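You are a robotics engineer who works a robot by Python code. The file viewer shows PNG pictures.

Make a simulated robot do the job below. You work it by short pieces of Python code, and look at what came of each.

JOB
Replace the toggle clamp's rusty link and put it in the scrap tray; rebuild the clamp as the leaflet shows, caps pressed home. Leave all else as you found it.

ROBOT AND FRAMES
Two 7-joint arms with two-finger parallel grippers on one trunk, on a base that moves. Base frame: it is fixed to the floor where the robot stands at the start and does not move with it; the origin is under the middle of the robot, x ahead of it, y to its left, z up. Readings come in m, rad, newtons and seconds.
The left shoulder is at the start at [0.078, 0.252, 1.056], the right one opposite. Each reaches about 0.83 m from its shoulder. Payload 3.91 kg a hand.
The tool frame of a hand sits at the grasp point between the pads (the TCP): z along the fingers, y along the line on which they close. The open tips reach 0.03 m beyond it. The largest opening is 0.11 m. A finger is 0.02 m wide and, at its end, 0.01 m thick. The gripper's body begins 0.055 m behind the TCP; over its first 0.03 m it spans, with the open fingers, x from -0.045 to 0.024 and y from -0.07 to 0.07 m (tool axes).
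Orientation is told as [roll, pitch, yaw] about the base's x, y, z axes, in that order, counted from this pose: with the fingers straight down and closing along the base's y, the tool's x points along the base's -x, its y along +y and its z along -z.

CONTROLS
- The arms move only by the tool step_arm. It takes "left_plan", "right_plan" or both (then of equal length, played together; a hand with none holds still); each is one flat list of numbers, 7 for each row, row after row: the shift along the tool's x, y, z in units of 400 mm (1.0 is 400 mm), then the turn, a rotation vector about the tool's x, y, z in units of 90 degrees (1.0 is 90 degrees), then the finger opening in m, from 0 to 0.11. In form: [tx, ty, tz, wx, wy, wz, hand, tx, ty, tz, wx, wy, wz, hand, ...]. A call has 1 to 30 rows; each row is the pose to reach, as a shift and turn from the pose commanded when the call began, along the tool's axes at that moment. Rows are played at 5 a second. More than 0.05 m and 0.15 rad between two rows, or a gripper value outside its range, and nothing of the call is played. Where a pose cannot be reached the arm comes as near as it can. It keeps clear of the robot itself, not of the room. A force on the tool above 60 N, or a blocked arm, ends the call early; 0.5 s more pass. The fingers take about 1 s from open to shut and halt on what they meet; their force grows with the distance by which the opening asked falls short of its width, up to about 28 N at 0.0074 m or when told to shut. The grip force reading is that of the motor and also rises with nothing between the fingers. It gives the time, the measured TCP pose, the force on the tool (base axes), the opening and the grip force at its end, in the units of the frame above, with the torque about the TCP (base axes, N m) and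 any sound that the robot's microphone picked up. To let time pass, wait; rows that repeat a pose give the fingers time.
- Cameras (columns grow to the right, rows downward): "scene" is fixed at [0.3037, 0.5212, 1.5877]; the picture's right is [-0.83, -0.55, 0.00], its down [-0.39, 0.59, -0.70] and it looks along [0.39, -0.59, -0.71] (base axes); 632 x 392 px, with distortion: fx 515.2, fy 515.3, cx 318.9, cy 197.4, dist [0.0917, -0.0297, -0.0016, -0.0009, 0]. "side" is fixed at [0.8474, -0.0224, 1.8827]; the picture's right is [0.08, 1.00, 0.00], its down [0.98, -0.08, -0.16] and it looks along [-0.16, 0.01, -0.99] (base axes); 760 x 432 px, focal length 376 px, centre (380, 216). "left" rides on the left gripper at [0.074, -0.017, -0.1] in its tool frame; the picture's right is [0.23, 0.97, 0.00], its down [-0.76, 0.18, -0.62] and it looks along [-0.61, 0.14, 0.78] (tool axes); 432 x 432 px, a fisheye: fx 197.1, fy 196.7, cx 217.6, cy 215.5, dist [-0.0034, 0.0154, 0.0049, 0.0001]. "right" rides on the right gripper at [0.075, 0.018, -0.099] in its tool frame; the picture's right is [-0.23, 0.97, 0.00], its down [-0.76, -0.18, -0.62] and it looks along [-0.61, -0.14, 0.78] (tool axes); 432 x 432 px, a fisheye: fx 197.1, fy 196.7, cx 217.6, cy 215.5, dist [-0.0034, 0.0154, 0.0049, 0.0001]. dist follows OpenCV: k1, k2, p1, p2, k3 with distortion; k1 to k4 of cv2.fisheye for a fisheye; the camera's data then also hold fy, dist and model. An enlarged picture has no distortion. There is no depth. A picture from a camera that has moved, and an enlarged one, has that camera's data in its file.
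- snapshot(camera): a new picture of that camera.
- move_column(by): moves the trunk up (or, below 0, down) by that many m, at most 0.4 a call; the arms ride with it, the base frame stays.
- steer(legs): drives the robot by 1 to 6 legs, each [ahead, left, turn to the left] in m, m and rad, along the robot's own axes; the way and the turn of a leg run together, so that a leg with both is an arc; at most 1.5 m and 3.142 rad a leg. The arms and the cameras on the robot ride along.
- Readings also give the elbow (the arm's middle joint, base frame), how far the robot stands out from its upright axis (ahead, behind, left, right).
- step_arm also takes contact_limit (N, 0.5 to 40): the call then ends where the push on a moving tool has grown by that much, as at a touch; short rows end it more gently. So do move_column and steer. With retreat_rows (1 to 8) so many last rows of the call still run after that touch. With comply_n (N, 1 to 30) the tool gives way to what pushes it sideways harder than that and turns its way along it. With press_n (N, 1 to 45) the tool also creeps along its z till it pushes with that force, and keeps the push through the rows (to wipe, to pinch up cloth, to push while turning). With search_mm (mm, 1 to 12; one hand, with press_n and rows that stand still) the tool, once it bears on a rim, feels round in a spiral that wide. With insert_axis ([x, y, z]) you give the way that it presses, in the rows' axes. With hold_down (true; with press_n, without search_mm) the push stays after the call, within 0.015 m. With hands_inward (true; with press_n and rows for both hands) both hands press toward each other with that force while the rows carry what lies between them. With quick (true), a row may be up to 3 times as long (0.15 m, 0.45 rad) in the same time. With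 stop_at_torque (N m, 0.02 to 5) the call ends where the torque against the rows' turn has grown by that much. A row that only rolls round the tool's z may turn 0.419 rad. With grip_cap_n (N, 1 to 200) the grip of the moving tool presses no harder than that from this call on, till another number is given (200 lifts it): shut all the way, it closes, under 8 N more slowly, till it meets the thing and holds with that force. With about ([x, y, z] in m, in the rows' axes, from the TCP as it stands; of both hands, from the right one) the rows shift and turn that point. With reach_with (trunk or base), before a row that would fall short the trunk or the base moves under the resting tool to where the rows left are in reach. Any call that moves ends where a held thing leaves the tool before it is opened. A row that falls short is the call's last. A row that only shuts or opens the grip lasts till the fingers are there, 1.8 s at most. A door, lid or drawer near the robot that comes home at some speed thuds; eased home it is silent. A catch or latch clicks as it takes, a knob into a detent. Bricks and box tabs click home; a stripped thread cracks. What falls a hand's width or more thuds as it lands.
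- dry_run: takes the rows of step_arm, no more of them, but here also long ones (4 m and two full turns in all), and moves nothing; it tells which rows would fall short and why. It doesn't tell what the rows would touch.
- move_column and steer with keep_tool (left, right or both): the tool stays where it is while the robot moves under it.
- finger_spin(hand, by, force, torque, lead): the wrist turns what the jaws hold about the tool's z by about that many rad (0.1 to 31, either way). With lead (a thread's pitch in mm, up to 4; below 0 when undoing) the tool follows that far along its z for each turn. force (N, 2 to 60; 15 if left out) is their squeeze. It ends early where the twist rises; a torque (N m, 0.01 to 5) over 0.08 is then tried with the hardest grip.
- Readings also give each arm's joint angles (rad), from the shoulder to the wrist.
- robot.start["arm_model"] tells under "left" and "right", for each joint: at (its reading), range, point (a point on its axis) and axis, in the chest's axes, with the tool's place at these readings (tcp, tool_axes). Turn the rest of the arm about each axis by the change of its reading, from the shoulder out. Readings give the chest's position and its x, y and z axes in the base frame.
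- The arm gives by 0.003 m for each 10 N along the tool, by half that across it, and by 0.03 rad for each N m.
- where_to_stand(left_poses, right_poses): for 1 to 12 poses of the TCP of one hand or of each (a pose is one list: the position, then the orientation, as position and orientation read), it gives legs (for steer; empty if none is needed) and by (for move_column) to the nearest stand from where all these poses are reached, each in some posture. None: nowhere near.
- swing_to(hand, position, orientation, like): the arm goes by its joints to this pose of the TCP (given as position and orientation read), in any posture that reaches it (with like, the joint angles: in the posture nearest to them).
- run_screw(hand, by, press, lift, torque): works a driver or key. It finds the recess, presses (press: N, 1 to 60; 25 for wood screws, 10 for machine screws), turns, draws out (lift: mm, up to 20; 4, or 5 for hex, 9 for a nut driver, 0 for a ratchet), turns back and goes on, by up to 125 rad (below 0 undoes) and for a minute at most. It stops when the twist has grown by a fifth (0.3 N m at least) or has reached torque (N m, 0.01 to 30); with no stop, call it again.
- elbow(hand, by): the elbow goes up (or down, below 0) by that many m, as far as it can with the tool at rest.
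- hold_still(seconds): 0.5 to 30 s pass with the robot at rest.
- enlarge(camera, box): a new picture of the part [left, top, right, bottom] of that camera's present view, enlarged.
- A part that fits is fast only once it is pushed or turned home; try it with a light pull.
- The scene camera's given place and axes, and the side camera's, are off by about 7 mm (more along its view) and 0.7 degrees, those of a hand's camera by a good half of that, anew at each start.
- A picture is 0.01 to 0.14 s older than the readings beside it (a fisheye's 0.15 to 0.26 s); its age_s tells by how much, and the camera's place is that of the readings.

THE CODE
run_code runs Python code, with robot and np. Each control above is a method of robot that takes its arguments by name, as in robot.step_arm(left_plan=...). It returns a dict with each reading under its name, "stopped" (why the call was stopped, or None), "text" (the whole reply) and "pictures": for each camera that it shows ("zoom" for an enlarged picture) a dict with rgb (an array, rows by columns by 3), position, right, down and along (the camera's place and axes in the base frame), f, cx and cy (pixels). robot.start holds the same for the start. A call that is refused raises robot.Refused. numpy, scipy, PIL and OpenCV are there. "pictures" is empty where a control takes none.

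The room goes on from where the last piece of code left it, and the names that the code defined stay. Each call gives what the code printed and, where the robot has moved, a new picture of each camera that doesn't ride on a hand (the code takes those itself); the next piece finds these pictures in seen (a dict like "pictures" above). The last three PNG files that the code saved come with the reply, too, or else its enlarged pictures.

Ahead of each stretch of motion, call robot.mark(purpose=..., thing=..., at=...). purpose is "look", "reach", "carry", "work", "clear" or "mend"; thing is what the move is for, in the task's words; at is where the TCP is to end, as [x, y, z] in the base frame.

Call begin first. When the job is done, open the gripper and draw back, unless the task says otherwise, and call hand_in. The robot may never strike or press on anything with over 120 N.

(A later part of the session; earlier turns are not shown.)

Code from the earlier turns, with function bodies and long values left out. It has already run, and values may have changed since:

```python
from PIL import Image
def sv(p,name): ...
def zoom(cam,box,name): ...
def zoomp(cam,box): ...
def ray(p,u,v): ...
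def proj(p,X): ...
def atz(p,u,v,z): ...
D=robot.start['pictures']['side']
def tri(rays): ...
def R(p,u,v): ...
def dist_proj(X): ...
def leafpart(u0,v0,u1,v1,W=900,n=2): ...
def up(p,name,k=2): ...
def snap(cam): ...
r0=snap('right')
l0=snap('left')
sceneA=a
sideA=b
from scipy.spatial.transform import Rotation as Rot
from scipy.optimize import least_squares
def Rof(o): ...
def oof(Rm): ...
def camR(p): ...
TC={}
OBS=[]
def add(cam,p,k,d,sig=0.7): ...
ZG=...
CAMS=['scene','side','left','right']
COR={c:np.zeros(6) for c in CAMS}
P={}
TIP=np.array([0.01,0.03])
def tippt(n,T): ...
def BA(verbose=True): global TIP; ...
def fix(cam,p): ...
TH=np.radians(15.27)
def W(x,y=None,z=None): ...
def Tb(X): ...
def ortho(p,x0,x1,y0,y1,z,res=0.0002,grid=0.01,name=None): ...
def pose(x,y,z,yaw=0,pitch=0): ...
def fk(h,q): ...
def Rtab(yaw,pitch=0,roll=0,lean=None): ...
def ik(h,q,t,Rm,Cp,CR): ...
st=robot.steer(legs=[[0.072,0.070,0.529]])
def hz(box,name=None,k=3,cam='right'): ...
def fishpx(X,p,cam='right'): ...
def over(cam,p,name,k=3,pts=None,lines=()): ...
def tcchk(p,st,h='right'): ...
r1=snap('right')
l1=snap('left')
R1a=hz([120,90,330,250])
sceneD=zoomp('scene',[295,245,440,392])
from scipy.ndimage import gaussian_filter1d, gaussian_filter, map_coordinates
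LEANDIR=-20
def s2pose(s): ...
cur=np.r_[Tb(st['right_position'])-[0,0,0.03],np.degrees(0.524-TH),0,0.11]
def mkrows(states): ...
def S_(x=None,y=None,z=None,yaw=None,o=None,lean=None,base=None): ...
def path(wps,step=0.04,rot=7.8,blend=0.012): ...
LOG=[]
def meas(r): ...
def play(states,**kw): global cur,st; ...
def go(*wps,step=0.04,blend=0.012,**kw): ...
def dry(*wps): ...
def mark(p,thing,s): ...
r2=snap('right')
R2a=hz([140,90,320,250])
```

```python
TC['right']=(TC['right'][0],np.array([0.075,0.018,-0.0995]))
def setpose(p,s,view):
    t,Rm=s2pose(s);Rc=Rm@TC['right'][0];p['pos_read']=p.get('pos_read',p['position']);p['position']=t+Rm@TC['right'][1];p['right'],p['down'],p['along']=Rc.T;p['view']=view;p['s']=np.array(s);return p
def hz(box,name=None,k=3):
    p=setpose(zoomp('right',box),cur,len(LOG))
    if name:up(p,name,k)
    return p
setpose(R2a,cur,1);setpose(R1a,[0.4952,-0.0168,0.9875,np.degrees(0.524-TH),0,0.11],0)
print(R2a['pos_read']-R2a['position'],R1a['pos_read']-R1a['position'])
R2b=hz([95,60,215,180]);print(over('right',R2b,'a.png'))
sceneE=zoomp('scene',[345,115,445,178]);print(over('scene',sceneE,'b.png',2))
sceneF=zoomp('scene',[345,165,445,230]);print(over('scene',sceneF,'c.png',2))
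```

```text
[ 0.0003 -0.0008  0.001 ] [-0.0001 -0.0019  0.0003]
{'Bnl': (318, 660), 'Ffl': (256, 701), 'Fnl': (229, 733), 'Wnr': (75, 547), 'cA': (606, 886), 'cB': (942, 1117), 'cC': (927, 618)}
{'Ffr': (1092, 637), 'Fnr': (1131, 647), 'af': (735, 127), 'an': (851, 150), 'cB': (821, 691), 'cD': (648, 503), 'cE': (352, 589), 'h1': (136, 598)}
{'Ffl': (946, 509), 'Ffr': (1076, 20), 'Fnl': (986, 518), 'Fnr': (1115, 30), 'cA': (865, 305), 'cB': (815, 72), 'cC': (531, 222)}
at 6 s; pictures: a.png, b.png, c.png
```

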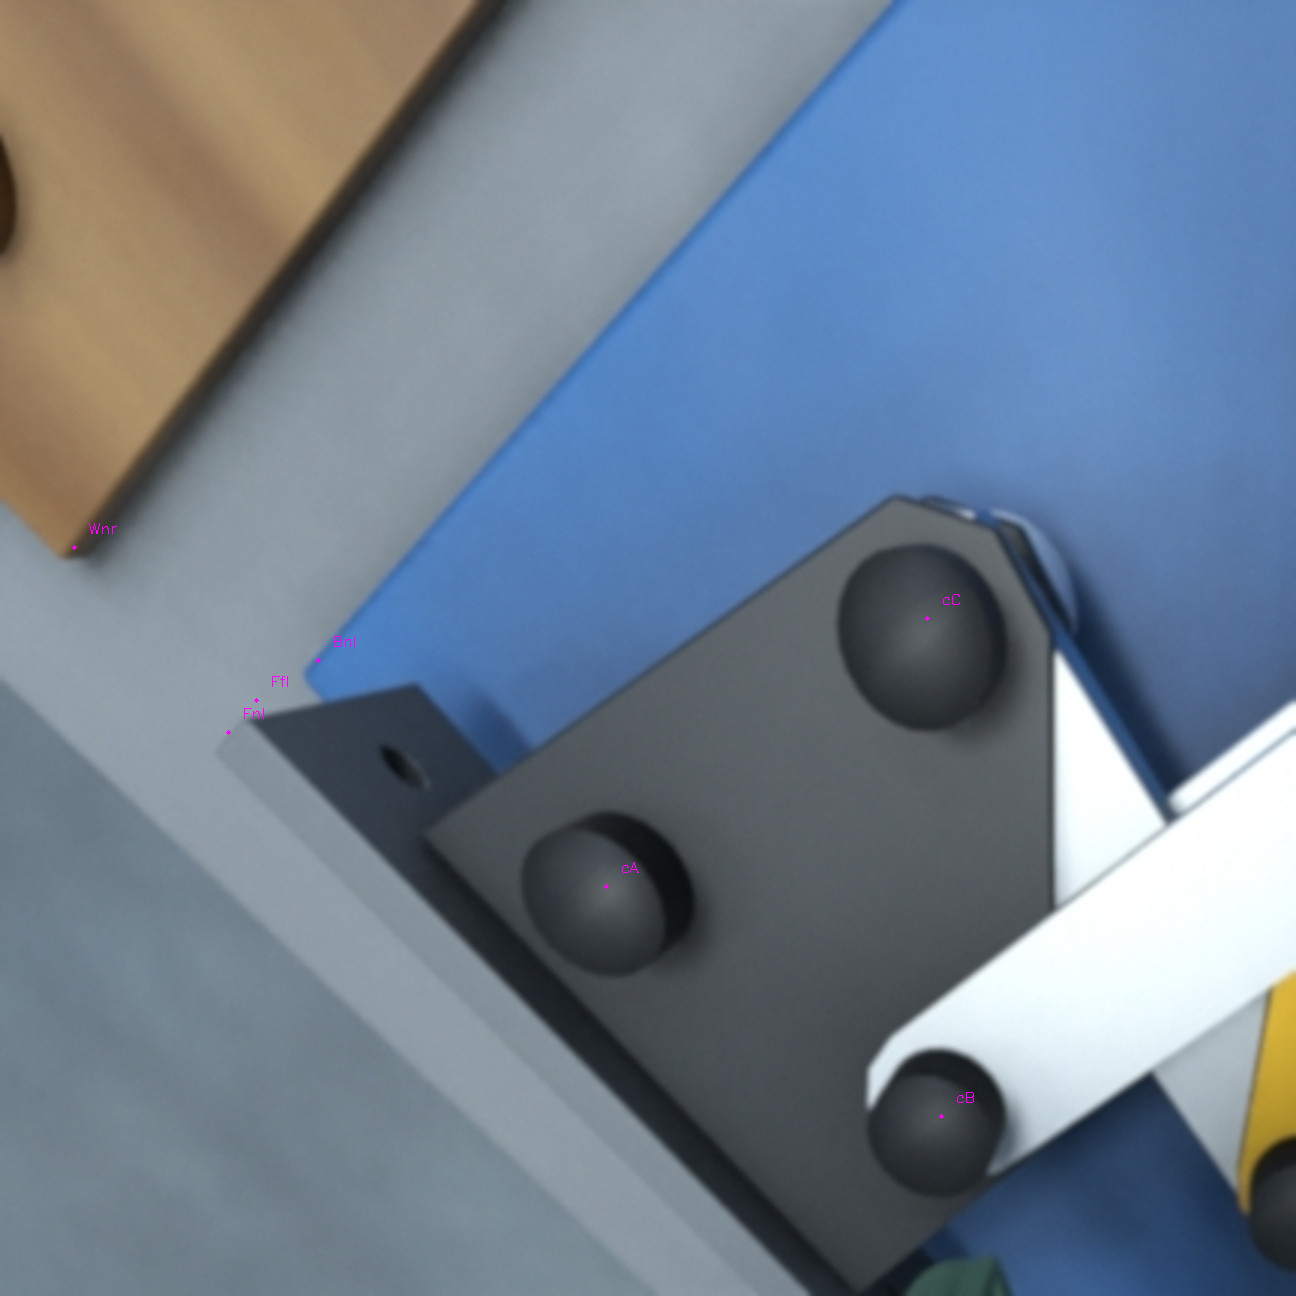

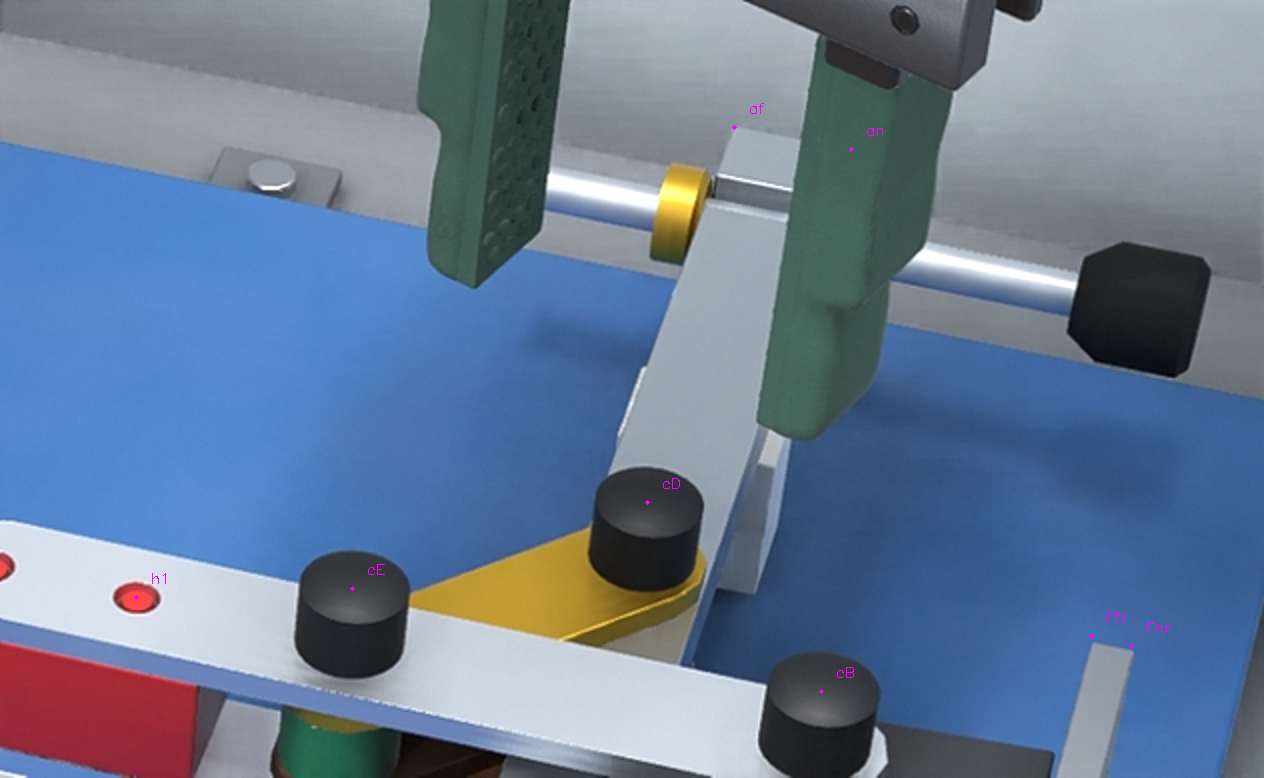

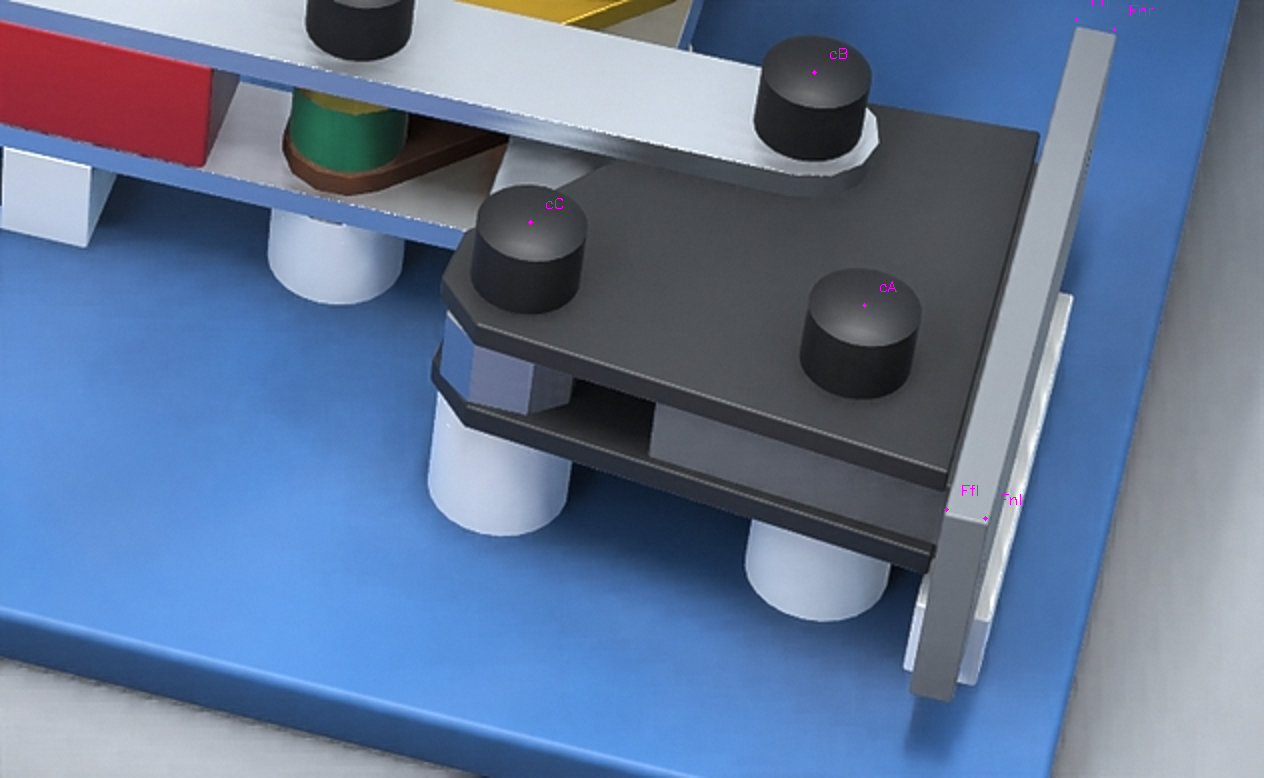

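```python
from scipy.sparse import lil_matrix
# obs: dict list
OB=[dict(n=o[0],c=o[1],R=o[2],t=o[3],f=o[4],cx=o[5],cy=o[6],u=o[7],v=o[8],s=o[9],view=(None if o[1] in('scene','side') or o[0].startswith('tip') else 'pre'+o[1]),tool=None) for o in OBS]
for o in OB:
    if o['c']=='right' and o['n'].startswith('tip'):o['t']=TC['right'][1]
def add(cam,p,k,d,sig=0.7,s=None,view=None):
    for n,(U,V) in d.items():
        o=dict(n=n,c=cam,R=camR(p),t=np.array(p['position']),f=p['f'],cx=p['cx'],cy=p['cy'],u=U/k,v=V/k,s=sig,view=p.get('view'),tool=None)
        if n.startswith('tip'):
            if cam=='right':o['R'],o['t']=TC[cam];o['view']=None
            else:o['tool']=s2pose(s);o['view']=view
        OB.append(o)
VW={}
def BA(verbose=False):
    global TIP
    names=sorted({o['n'] for o in OB if not o['n'].startswith('tip')});views=sorted({str(o['view']) for o in OB if o['view'] is not None})
    for n in names:
        if n not in P:
            o=[o for o in OB if o['n']==n][0];d=o['R']@np.array([(o['u']-o['cx'])/o['f'],(o['v']-o['cy'])/o['f'],1]);P[n]=o['t']+d*(0.86-o['t'][2])/d[2]
    x0=np.concatenate([COR[c] for c in CAMS]+[TIP]+[P[n] for n in names]+[VW.get(v,np.zeros(6)) for v in views]);ix={n:26+3*i for i,n in enumerate(names)}
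    iv={v:26+3*len(names)+6*i for i,v in enumerate(views)}
    def res(x):
        r=[];dR={c:Rot.from_rotvec(x[6*i+3:6*i+6]).as_matrix() for i,c in enumerate(CAMS)};vR={v:Rot.from_rotvec(x[j+3:j+6]).as_matrix() for v,j in iv.items()}
        for o in OB:
            n,c=o['n'],o['c'];i=CAMS.index(c);X=tippt(n,x[24:26]) if n.startswith('tip') else x[ix[n]:ix[n]+3];Rm,t=o['R'],o['t'];v=str(o['view'])
            if o['tool'] is not None:
                piv=o['tool'][0]+o['tool'][1]@TC['right'][1];X=vR[v]@(o['tool'][0]+o['tool'][1]@X-piv)+piv+x[iv[v]:iv[v]+3]
            elif o['view'] is not None: Rm=vR[v]@Rm;t=t+x[iv[v]:iv[v]+3]
            q=dR[c].T@(Rm.T@(X-t)-x[6*i:6*i+3]);r+=[(o['cx']+o['f']*q[0]/q[2]-o['u'])/o['s'],(o['cy']+o['f']*q[1]/q[2]-o['v'])/o['s']]
        for i,c in enumerate(CAMS):
            k=1 if i<2 else 0.7
            r+=list(x[6*i:6*i+3]/(np.array([.006,.006,.009])*k))+list(x[6*i+3:6*i+6]/(0.01*k))
        for v,j in iv.items():
            r+=list(x[j:j+3]/(0.002 if v.startswith('pre') else 0.0005))+list(x[j+3:j+6]/(0.003 if v.startswith('pre') else 0.0015))
        r+=[(x[24]-0.01)/0.002,(x[25]-0.03)/0.002]
        for g in ZG.values():
            z=[x[ix[n]+2] for n in g if n in ix]
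            if z:r+=list((np.array(z)-np.mean(z))/0.0001)
        return np.array(r)
    s=least_squares(res,x0,loss='soft_l1',f_scale=2,x_scale=1e-3,max_nfev=25);x=s.x
    for i,c in enumerate(CAMS):COR[c]=x[6*i:6*i+6]
    TIP=x[24:26];sd=np.sqrt(np.diag(np.linalg.pinv(s.jac.T@s.jac)))
    for n in names:P[n]=x[ix[n]:ix[n]+3]
    for v,j in iv.items():VW[v]=x[j:j+6];print('view',v,(Tb(VW[v][:3])*1e3).round(1),(Tb(VW[v][3:])*1e3).round(1))
    r=res(x);print('rms',np.sqrt(np.mean(r[:2*len(OB)]**2)),'TIP',TIP,sd[24:26])
    for i,c in enumerate(CAMS):print(c,COR[c],sd[6*i:6*i+6])
    for i,o in enumerate(OB):
        if np.hypot(*r[2*i:2*i+2])>2.5:print('  out',i,o['n'],o['c'],r[2*i:2*i+2])
    if verbose:
        for n in names:print(n,Tb(P[n]),sd[ix[n]+2].round(4),end='; ')
add('right',R1a,3,dict(r2=(143,238),r3=(368,246),r4=(591,253),r5=(813,261),n1=(599,719),n2=(785,725)))
add('right',R2a,3,{'cC':(247,217),'cE':(670,358),'cB':(260,656),'cD':(586,727),'h1':(894,185),'h2':(1078,53),'tip+1-1_0.0505':(316,765),'tip-1-1_0.0505':(363,884),'tip+1+1_0.0505':(727,674),'pnr':(196,793),'p1':(225,98),'p2':(314,128),'bolt2':(1208,872)})
add('right',R2b,3,dict(Wnr=(64,556),Bnl=(304,677),Ffl=(246,719),Fnl=(216,751),cA=(594,901),cB=(934,1134),pnl=(425,836),p1=(893,495),p2=(996,531)))
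add('scene',sceneE,2,{'cB':(822,691),'Ffr':(1094,643),'Fnr':(1133,650),'tip+1+1_0.0505':(476,289),'tip-1+1_0.0505':(541,235),'tip+1-1_0.0505':(757,421),'bolt2':(271,175)},s=cur,view=1)
add('scene',sceneF,2,dict(Ffl=(947,512),Fnl=(986,519),cA=(864,307),cC=(531,223),pnl=(946,472),pnr=(1037,132),p1=(478,322),p2=(443,279)))
add('scene',sceneD,2,dict(Wnr=(994,48),n1=(422,387),n2=(361,551),r1=(893,96),r2=(861,222),r3=(827,357),r4=(789,506),r5=(747,669)))
ZG['p']=['pnr','pnl','p1','p2'];ZG['bolt']=['bolt','bolt2']
BA(True)
```

```text
view 0 [ 0.4 -0.1 -0.1] [-0.1 -1.   0.2]
view 1 [ 0.1  0.7 -0.2] [ 1.4 -0.7  1. ]
view preleft [-1.3 -1.9  1.9] [-0.3 -0.1 -2. ]
view preright [-0.4  1.9  0.7] [-0.6  0.1 -1.4]
rms 0.7032151292457978 TIP [0.0093 0.033 ] [0.0001 0.0022]
scene [ 0.0039  0.005   0.0033 -0.0045 -0.0014 -0.0059] [0.0021 0.0022 0.0025 0.0016 0.002  0.0016]
side [ 0.0025 -0.0025  0.004   0.0023  0.005  -0.0012] [0.0027 0.0029 0.003  0.0028 0.0024 0.0019]
left [ 0.0039 -0.0023  0.0022 -0.0004 -0.0065  0.0022] [0.0006 0.0015 0.0018 0.0048 0.0035 0.0021]
right [ 0.0018  0.0045  0.0096 -0.0045 -0.0069 -0.0024] [0.0004 0.0014 0.0017 0.0029 0.0022 0.0016]
  out 108 tip+1+1_0.0505 right [-3.3246  0.0684]
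  out 126 tip-1+1_0.0505 scene [ 1.538  -2.3962]
  out 127 tip+1-1_0.0505 scene [-3.9388 -2.4781]
Bfl [ 0.7263 -0.2476  0.8268] 0.0024; Bnl [ 0.429  -0.2477  0.8268] 0.0024; Bnr [ 0.4289 -0.526   0.8268] 0.0024; Ffl [ 0.4528 -0.2624  0.8861] 0.0023; Ffr [ 0.4527 -0.3812  0.8862] 0.0023; Fnl [ 0.4467 -0.2624  0.8862] 0.0023; Fnr [ 0.4463 -0.3811  0.8862] 0.0023; Wfl [0.8066 0.3493 0.8212] 0.0024; Wfr [ 0.8063 -0.2159  0.8212] 0.0024; Wnl [0.4095 0.3503 0.8212] 0.0024; Wnr [ 0.4088 -0.2167  0.8212] 0.0024; af [ 0.5385 -0.5159  0.8714] 0.0024; an [ 0.5172 -0.5161  0.8714] 0.0024; bolt [ 0.6274 -0.2348  0.8226] 0.0026; bolt2 [ 0.6272 -0.5371  0.8226] 0.0026; cA [ 0.4735 -0.2997  0.8892] 0.0023; cB [ 0.4916 -0.3463  0.8941] 0.0023; cC [ 0.5284 -0.3015  0.8892] 0.0023; cD [ 0.5283 -0.3879  0.8892] 0.0023; cE [ 0.5681 -0.3459  0.8942] 0.0023; g1 [0.7419 0.0266 0.8391] 0.0024; g2 [0.7421 0.0612 0.8391] 0.0024; g3 [0.7321 0.1555 0.8391] 0.0024; h1 [ 0.6038 -0.3465  0.8816] 0.0023; h2 [ 0.6287 -0.3464  0.8816] 0.0023; k1l [ 0.7023 -0.0945  0.841 ] 0.0024; k1r [ 0.7021 -0.1113  0.841 ] 0.0024; k2l [ 0.7771 -0.0946  0.841 ] 0.0024; k2r [ 0.7769 -0.1112  0.841 ] 0.0024; n1 [ 0.553  -0.0119  0.843 ] 0.0024; n2 [0.5531 0.0459 0.843 ] 0.0024; p1 [ 0.5328 -0.2891  0.8765] 0.0023; p2 [ 0.5407 -0.298   0.8765] 0.0023; pnl [ 0.4547 -0.2807  0.8765] 0.0023; pnr [ 0.4551 -0.3634  0.8765] 0.0023; r1 [ 0.4381 -0.1821  0.8257] 0.0024; r2 [ 0.4382 -0.1275  0.8257] 0.0024; r3 [ 0.4383 -0.0728  0.8258] 0.0024; r4 [ 0.4383 -0.0179  0.8258] 0.0024; r5 [0.4384 0.037  0.8258] 0.0024;
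at 6 s; pictures: none, as the robot has not moved
```

```python
def tippt(n,T): return np.array([int(n[3:5])*T[0],int(n[5:7])*(float(n.split('_')[1])/2+(T[1]-0.03)),0.03])
TIP=np.array([0.0093,0.03]);BA(True);print()
dry(S_(.5,-.497,.9,-180,.03),S_(.5,-.497,.86,-180,.03),S_(.724,-.101,.9,-180),S_(.724,-.101,.83,-180),S_(.476,-.3,.92,-180),S_(.476,-.3,.876,-180),S_(.53,-.41,.86,-90),S_(.55,-.368,.92,-134),S_(.91,-.41,.89,-110,lean=35),S_(.91,-.41,.835,-110,lean=35))
fS=fix('scene',sceneA);fA=fix('side',sideA)
for n,a,b in (('rod end',(614,100),(432,822)),('far collar',(718,121),(402,728)),('near collar',(853,149),(362,604)),('rubber start',(1031,183),(317,453))):
    X,e=tri([R(fS,a[0]/2,a[1]/2),R(fA,b[0]/2,b[1]/2)]);print(n,Tb(X),e[0])
cr=zoomp('scene',[195,222,295,284]);up(cr,'a.png',2)
```

```text
view 0 [ 0.3  0.  -0.2] [ 0.  -0.6  0.3]
view 1 [-0.1 -0.1  0.1] [0.4 0.5 0.4]
view preleft [-1.2 -1.7  1.4] [-0.9  0.  -1.3]
view preright [-0.3  1.4  0.1] [-1.9  0.9 -1. ]
rms 0.5359566910371153 TIP [0.0094 0.0309] [0.0001 0.0001]
scene [ 0.0056  0.0035 -0.0014 -0.0033 -0.0029 -0.0071] [0.0021 0.0016 0.0022 0.0015 0.002  0.0014]
side [ 0.0035 -0.0034 -0.0018  0.0024  0.0042 -0.0027] [0.0027 0.0029 0.0024 0.0028 0.0024 0.0018]
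left [ 0.0038 -0.0001 -0.0026 -0.0004 -0.0053  0.0018] [0.0006 0.0008 0.0005 0.0048 0.0035 0.0021]
right [ 0.0014  0.0065  0.0049 -0.0069 -0.005  -0.0022] [0.0004 0.0004 0.0004 0.0027 0.0022 0.0015]
  out 126 tip-1+1_0.0505 scene [ 0.2399 -2.8493]
Bfl [ 0.7263 -0.2473  0.8311] 0.0008; Bnl [ 0.4284 -0.2479  0.8311] 0.0008; Bnr [ 0.4288 -0.5266  0.8311] 0.0008; Ffl [ 0.4523 -0.2624  0.8905] 0.0006; Ffr [ 0.4524 -0.3815  0.8905] 0.0006; Fnl [ 0.4462 -0.2624  0.8905] 0.0006; Fnr [ 0.446  -0.3814  0.8905] 0.0006; Wfl [0.8057 0.3504 0.8255] 0.0008; Wfr [ 0.8063 -0.2155  0.8255] 0.0008; Wnl [0.408  0.3508 0.8255] 0.0008; Wnr [ 0.4082 -0.2168  0.8255] 0.0008; af [ 0.5386 -0.5163  0.8759] 0.0008; an [ 0.5172 -0.5165  0.8759] 0.0008; bolt [ 0.6273 -0.235   0.8264] 0.0013; bolt2 [ 0.6279 -0.5383  0.8264] 0.0013; cA [ 0.4731 -0.2998  0.8935] 0.0006; cB [ 0.4912 -0.3466  0.8984] 0.0006; cC [ 0.5281 -0.3016  0.8935] 0.0006; cD [ 0.5282 -0.3882  0.8935] 0.0006; cE [ 0.568  -0.3461  0.8985] 0.0006; g1 [0.7414 0.0273 0.843 ] 0.0011; g2 [0.7415 0.0621 0.8431] 0.0011; g3 [0.7313 0.1564 0.8431] 0.0011; h1 [ 0.6038 -0.3467  0.8859] 0.0007; h2 [ 0.6288 -0.3465  0.8859] 0.0007; k1l [ 0.7019 -0.094   0.8451] 0.0009; k1r [ 0.7018 -0.1108  0.8451] 0.0009; k2l [ 0.7769 -0.094   0.8451] 0.0009; k2r [ 0.7767 -0.1107  0.8451] 0.0009; n1 [ 0.5523 -0.0115  0.8471] 0.0008; n2 [0.5523 0.0464 0.8471] 0.0008; p1 [ 0.5325 -0.2891  0.8808] 0.0006; p2 [ 0.5405 -0.2981  0.8807] 0.0006; pnl [ 0.4542 -0.2807  0.8808] 0.0006; pnr [ 0.4547 -0.3638  0.8808] 0.0006; r1 [ 0.4374 -0.1822  0.8298] 0.0008; r2 [ 0.4374 -0.1275  0.8298] 0.0008; r3 [ 0.4374 -0.0726  0.8298] 0.0008; r4 [ 0.4373 -0.0177  0.8298] 0.0008; r5 [0.4374 0.0373 0.8298] 0.0008; 
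every row is in reach
rod end [ 0.5675 -0.4967  0.8696] 0.0007211451958785988
far collar [ 0.5433 -0.4969  0.8694] 0.000546823699109284
near collar [ 0.5118 -0.497   0.8694] 0.0008567307400090805
rubber start [ 0.472  -0.4968  0.8696] 7.615538783823816e-05
at 6 s; pictures: scene, side, a.png
```

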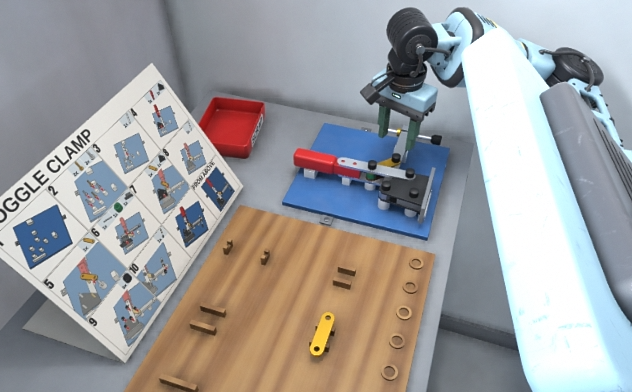

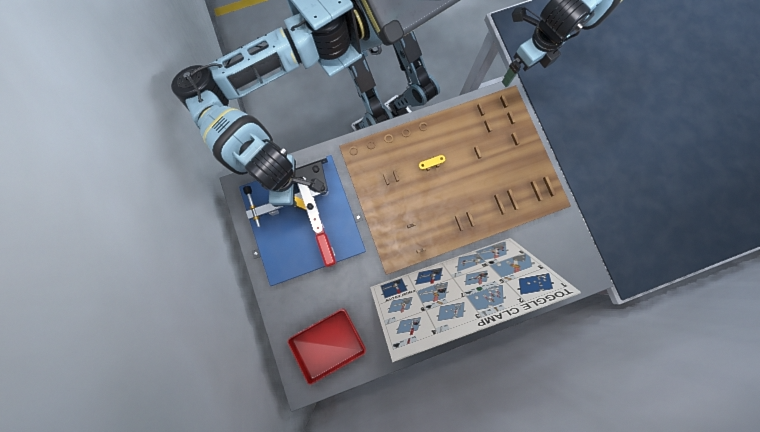

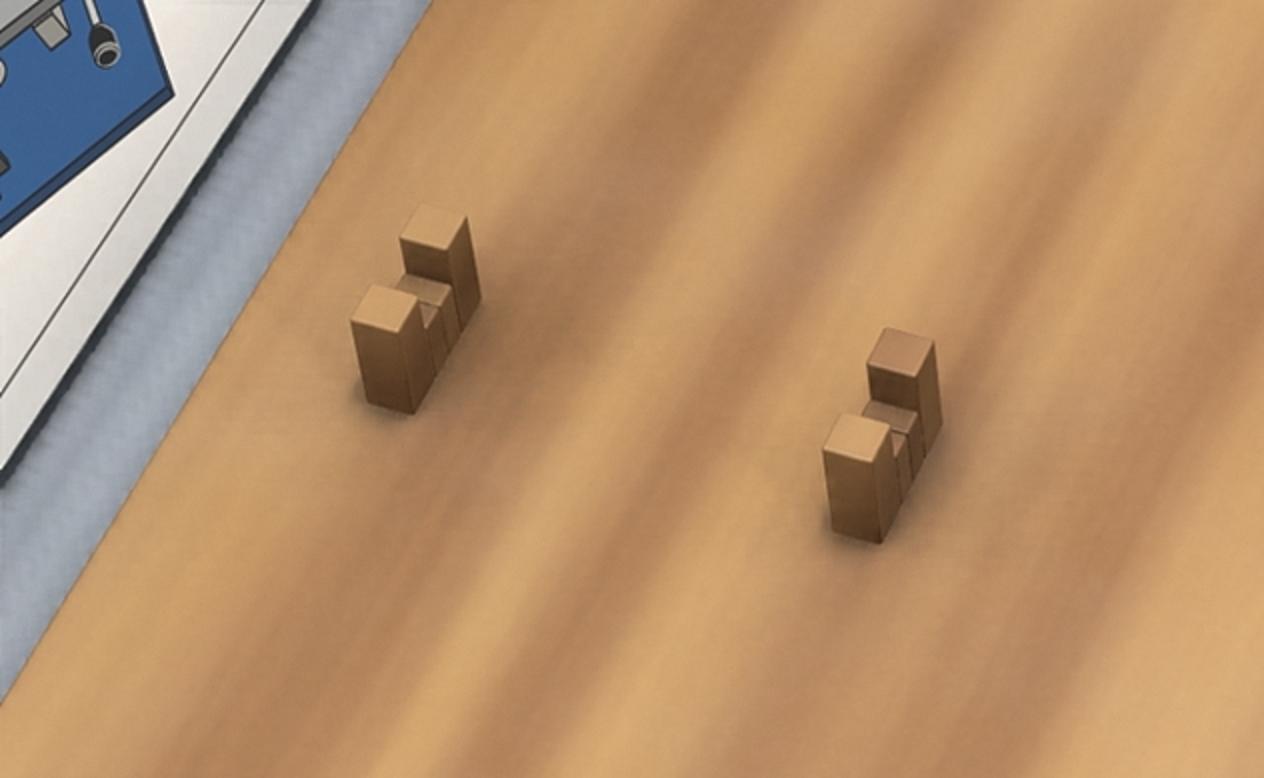

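```python
G={}
G['spindle']=S_(.496,-.4968,.8635,-180,.026)
go(S_(z=.90,base=G['spindle']),G['spindle'])
def circ(x,y,z,r,n=40):
    a=np.linspace(0,2*np.pi,n+1);return W(np.stack([x+r*np.cos(a),y+r*np.sin(a),0*a+z],1))
def szoom(x,y,z,w=100,cam='scene'):
    if cam=='scene':c=dist_proj(W(x,y,z));h=w*0.31
    else:c=proj(D,W(x,y,z));h=w*0.284
    return zoomp(cam,[float(v) for v in (c[0]-w/2,c[1]-h,c[0]+w/2,c[1]+h)])
def tips(s=None,w=None):
    s=cur if s is None else s;t,Rm=s2pose(s);w=st['right_width'] if w is None else w
    return {'%+d%+d'%(a,b):t+Rm@tippt('tip%+d%+d_%f'%(a,b,w),TIP) for a in(1,-1) for b in (1,-1)}
R3a=hz([150,90,290,220]);print(over('right',R3a,'a.png',pts={**P,**tips()},lines=[W([[.472,-.4968,.8695],[.5675,-.4968,.8695]])]))
sceneG=szoom(.505,-.49,.87);print(over('scene',sceneG,'b.png',2,pts={**P,**tips()}))
```

```text
t9.0 cmd [   0.496    -0.4968    0.8635 -180.        0.        0.026 ] err mm [ 0.4  1.1 -1.5] deg [ 0.23 -0.11  0.  ] F [-0.  -0.1  0.5] T [ 0.01 -0.   -0.03] w 0.0256 0.1 elb [ 0.189 -0.487  1.056]
    ["right joints allow a turn about the tool's z of: [2.793, -2.967]"]
{'Bnr': (936, 1197), 'af': (735, 427), 'an': (786, 717), '+1+1': (731, 806), '+1-1': (444, 868), '-1+1': (766, 982), '-1-1': (500, 1035)}
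{'Bnr': (1053, 489), 'Ffr': (837, 726), 'Fnr': (876, 735), 'af': (473, 204), 'an': (591, 227), 'cB': (560, 776), 'cD': (384, 586), 'cE': (84, 674), 'bolt2': (2, 252), '+1+1': (641, 315), '+1-1': (611, 408), '-1+1': (746, 337), '-1-1': (718, 430)}
at 9 s; pictures: scene, side, a.png, b.png
```

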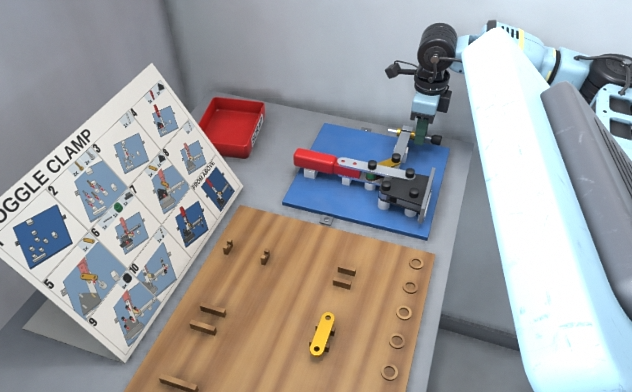

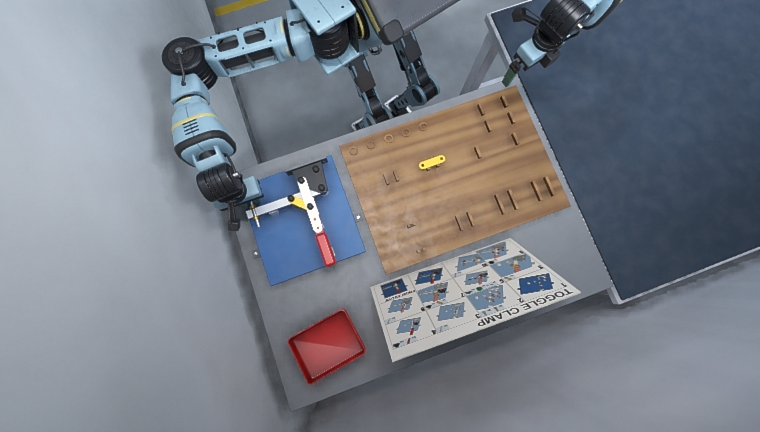

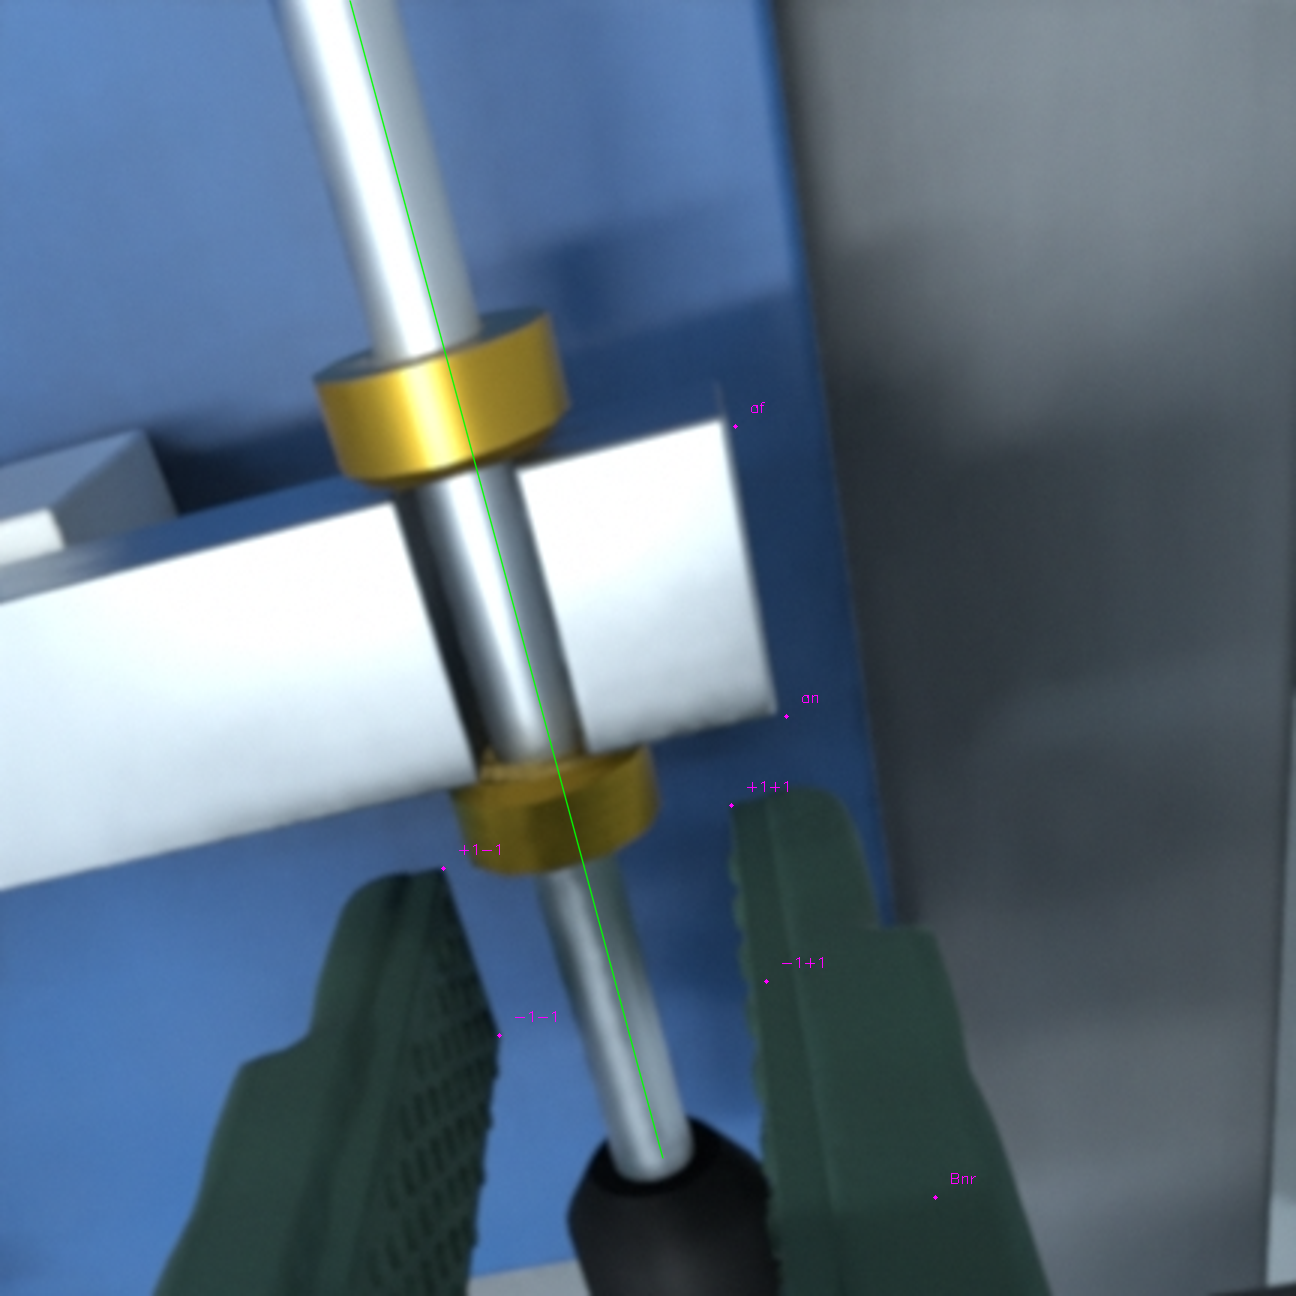

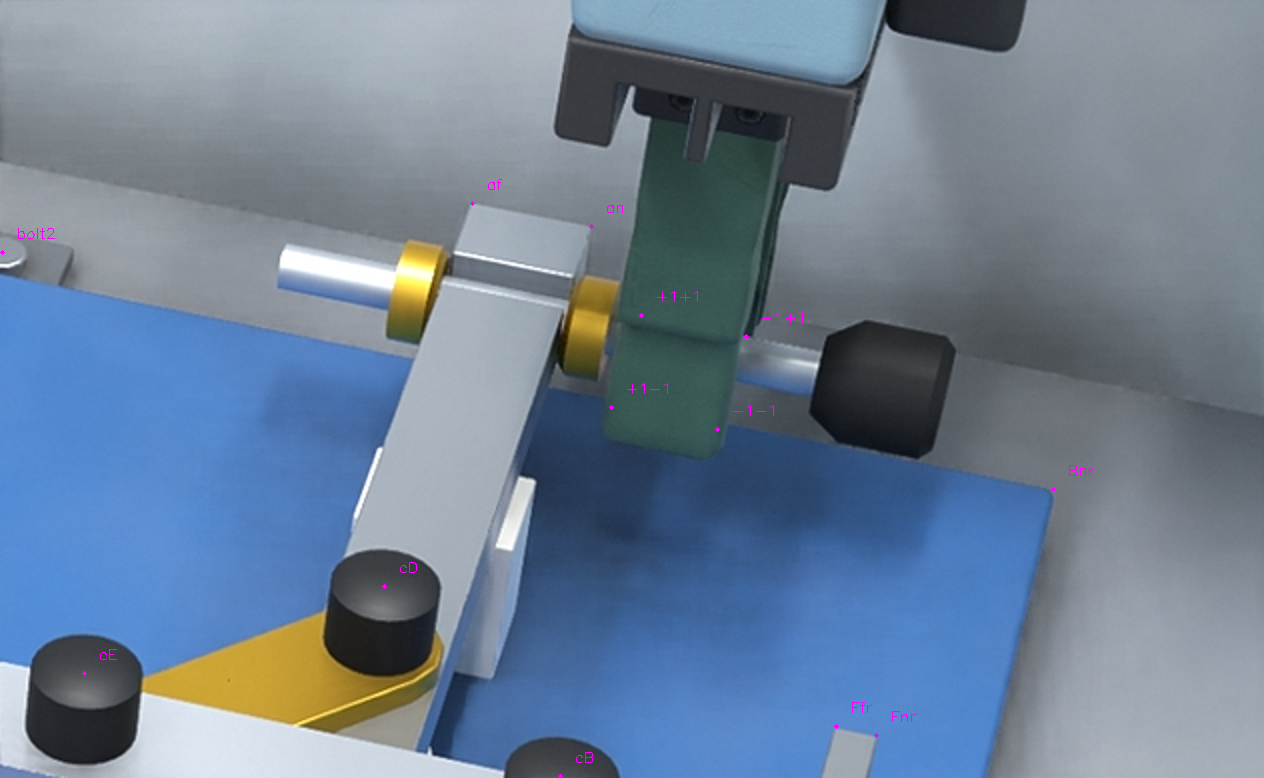

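```python
add('right',R3a,3,{'af':(722,417),'an':(776,712),'tip+1-1_0.0258':(443,869),'tip-1-1_0.0258':(499,1036),'tip+1+1_0.0258':(730,806),'s1':(393,501),'s2':(518,470),'s3':(477,779),'s4':(590,753)})
add('scene',sceneG,2,{'s1':(445,278),'s2':(455,250),'s3':(565,303),'s4':(574,275)})
G['spindle']=S_(.496,-.496,.8635,-180,0)
play([G['spindle']])
REF={}
REF['spindle0']=hz([150,90,290,220])
mark('carry','spindle',S_(.719,-.1024,.8345))
go(S_(z=.885),step=0.012,contact_limit=15)
REF['spindle']=hz([150,90,290,220])
def pair(ps,name,k=2):
    ims=[np.array(Image.fromarray(p['rgb']).resize((int(p['rgb'].shape[1]*k),int(p['rgb'].shape[0]*k)),Image.BICUBIC)) for p in ps];H=max(i.shape[0] for i in ims)
    Image.fromarray(np.concatenate([np.pad(i,((0,H-i.shape[0]),(0,0),(0,0))) for i in ims],1)).save(name)
pair([REF['spindle0'],REF['spindle'],szoom(.505,-.49,.88)],'a.png',1.2)
```

```text
t9.8 cmd [   0.496    -0.496     0.8635 -180.        0.        0.    ] err mm [ 0.3  0.6 -1.5] deg [-0.   -0.11 -0.05] F [-0.  -2.1  0.8] T [-0.02 -0.   -0.04] w 0.007 27.9 elb [ 0.187 -0.487  1.054]
    ["right joints allow a turn about the tool's z of: [2.793, -2.967]"]
t11.2 cmd [   0.496   -0.496    0.885 -180.       0.       0.   ] err mm [ 1.1  1.6 -0.1] deg [ 0.34 -0.11  0.  ] F [ 0.4  2.  -2.4] T [-0.02  0.01 -0.02] w 0.0069 28.7 elb [ 0.193 -0.488  1.059]
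    ["right joints allow a turn about the tool's z of: [2.793, -2.967]", 'heard: pop']
at 11 s; pictures: scene, side, a.png
```

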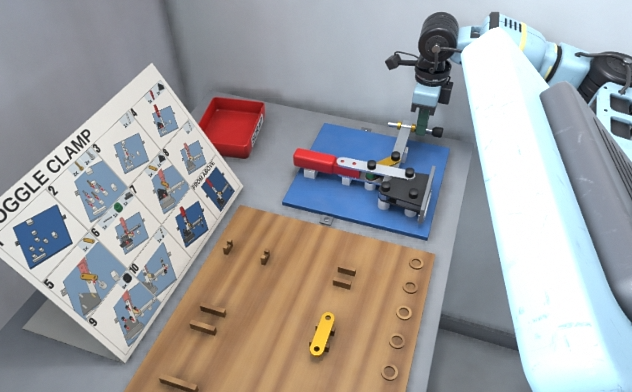

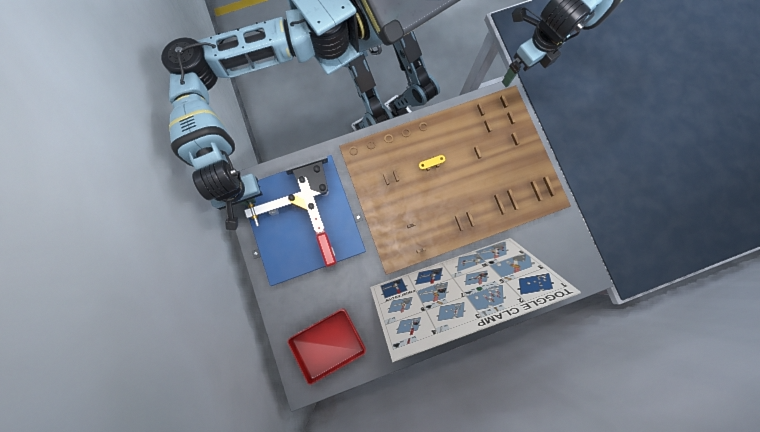

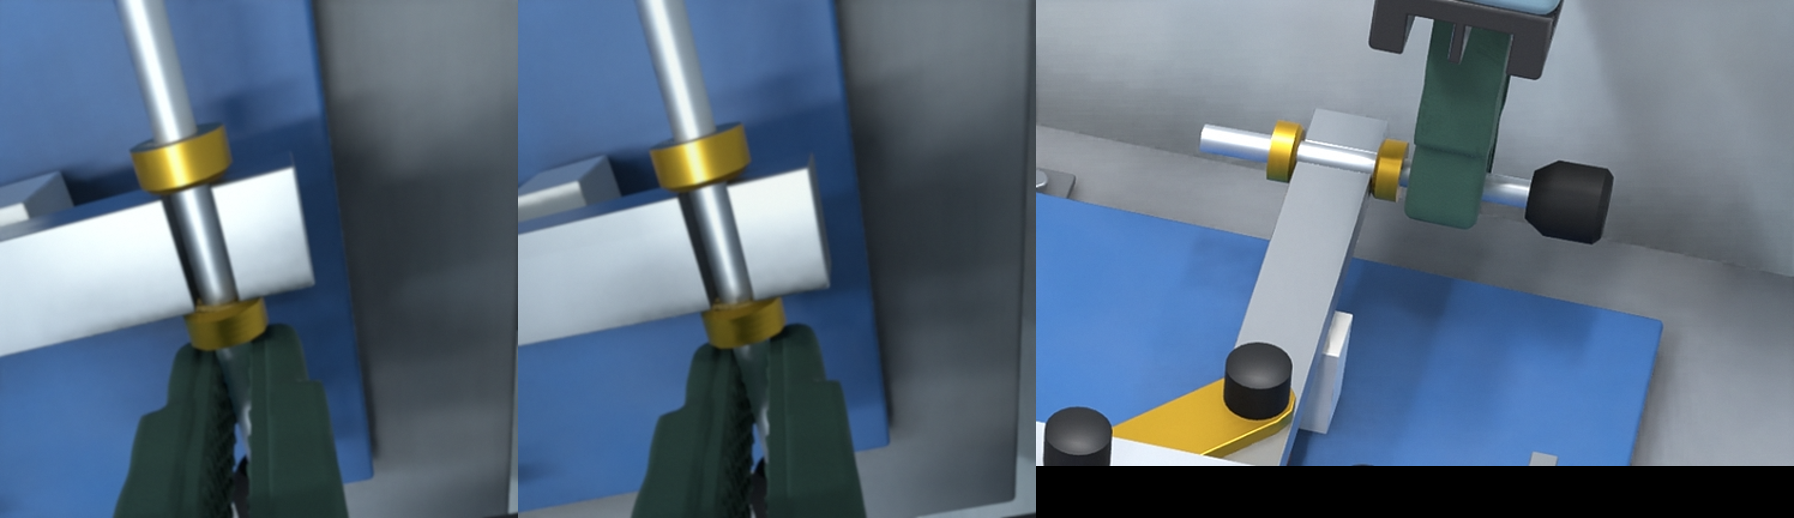

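```python
a=zoomp('scene',[345,165,445,230]);b=zoomp('scene',[285,135,385,198]);c=zoomp('side',[240,155,335,230])
pair([sceneF,a],'a.png',1.5);over('scene',b,'b.png',2);over('side',c,'c.png',2)
```

```text
at 11 s; pictures: a.png, b.png, c.png
```

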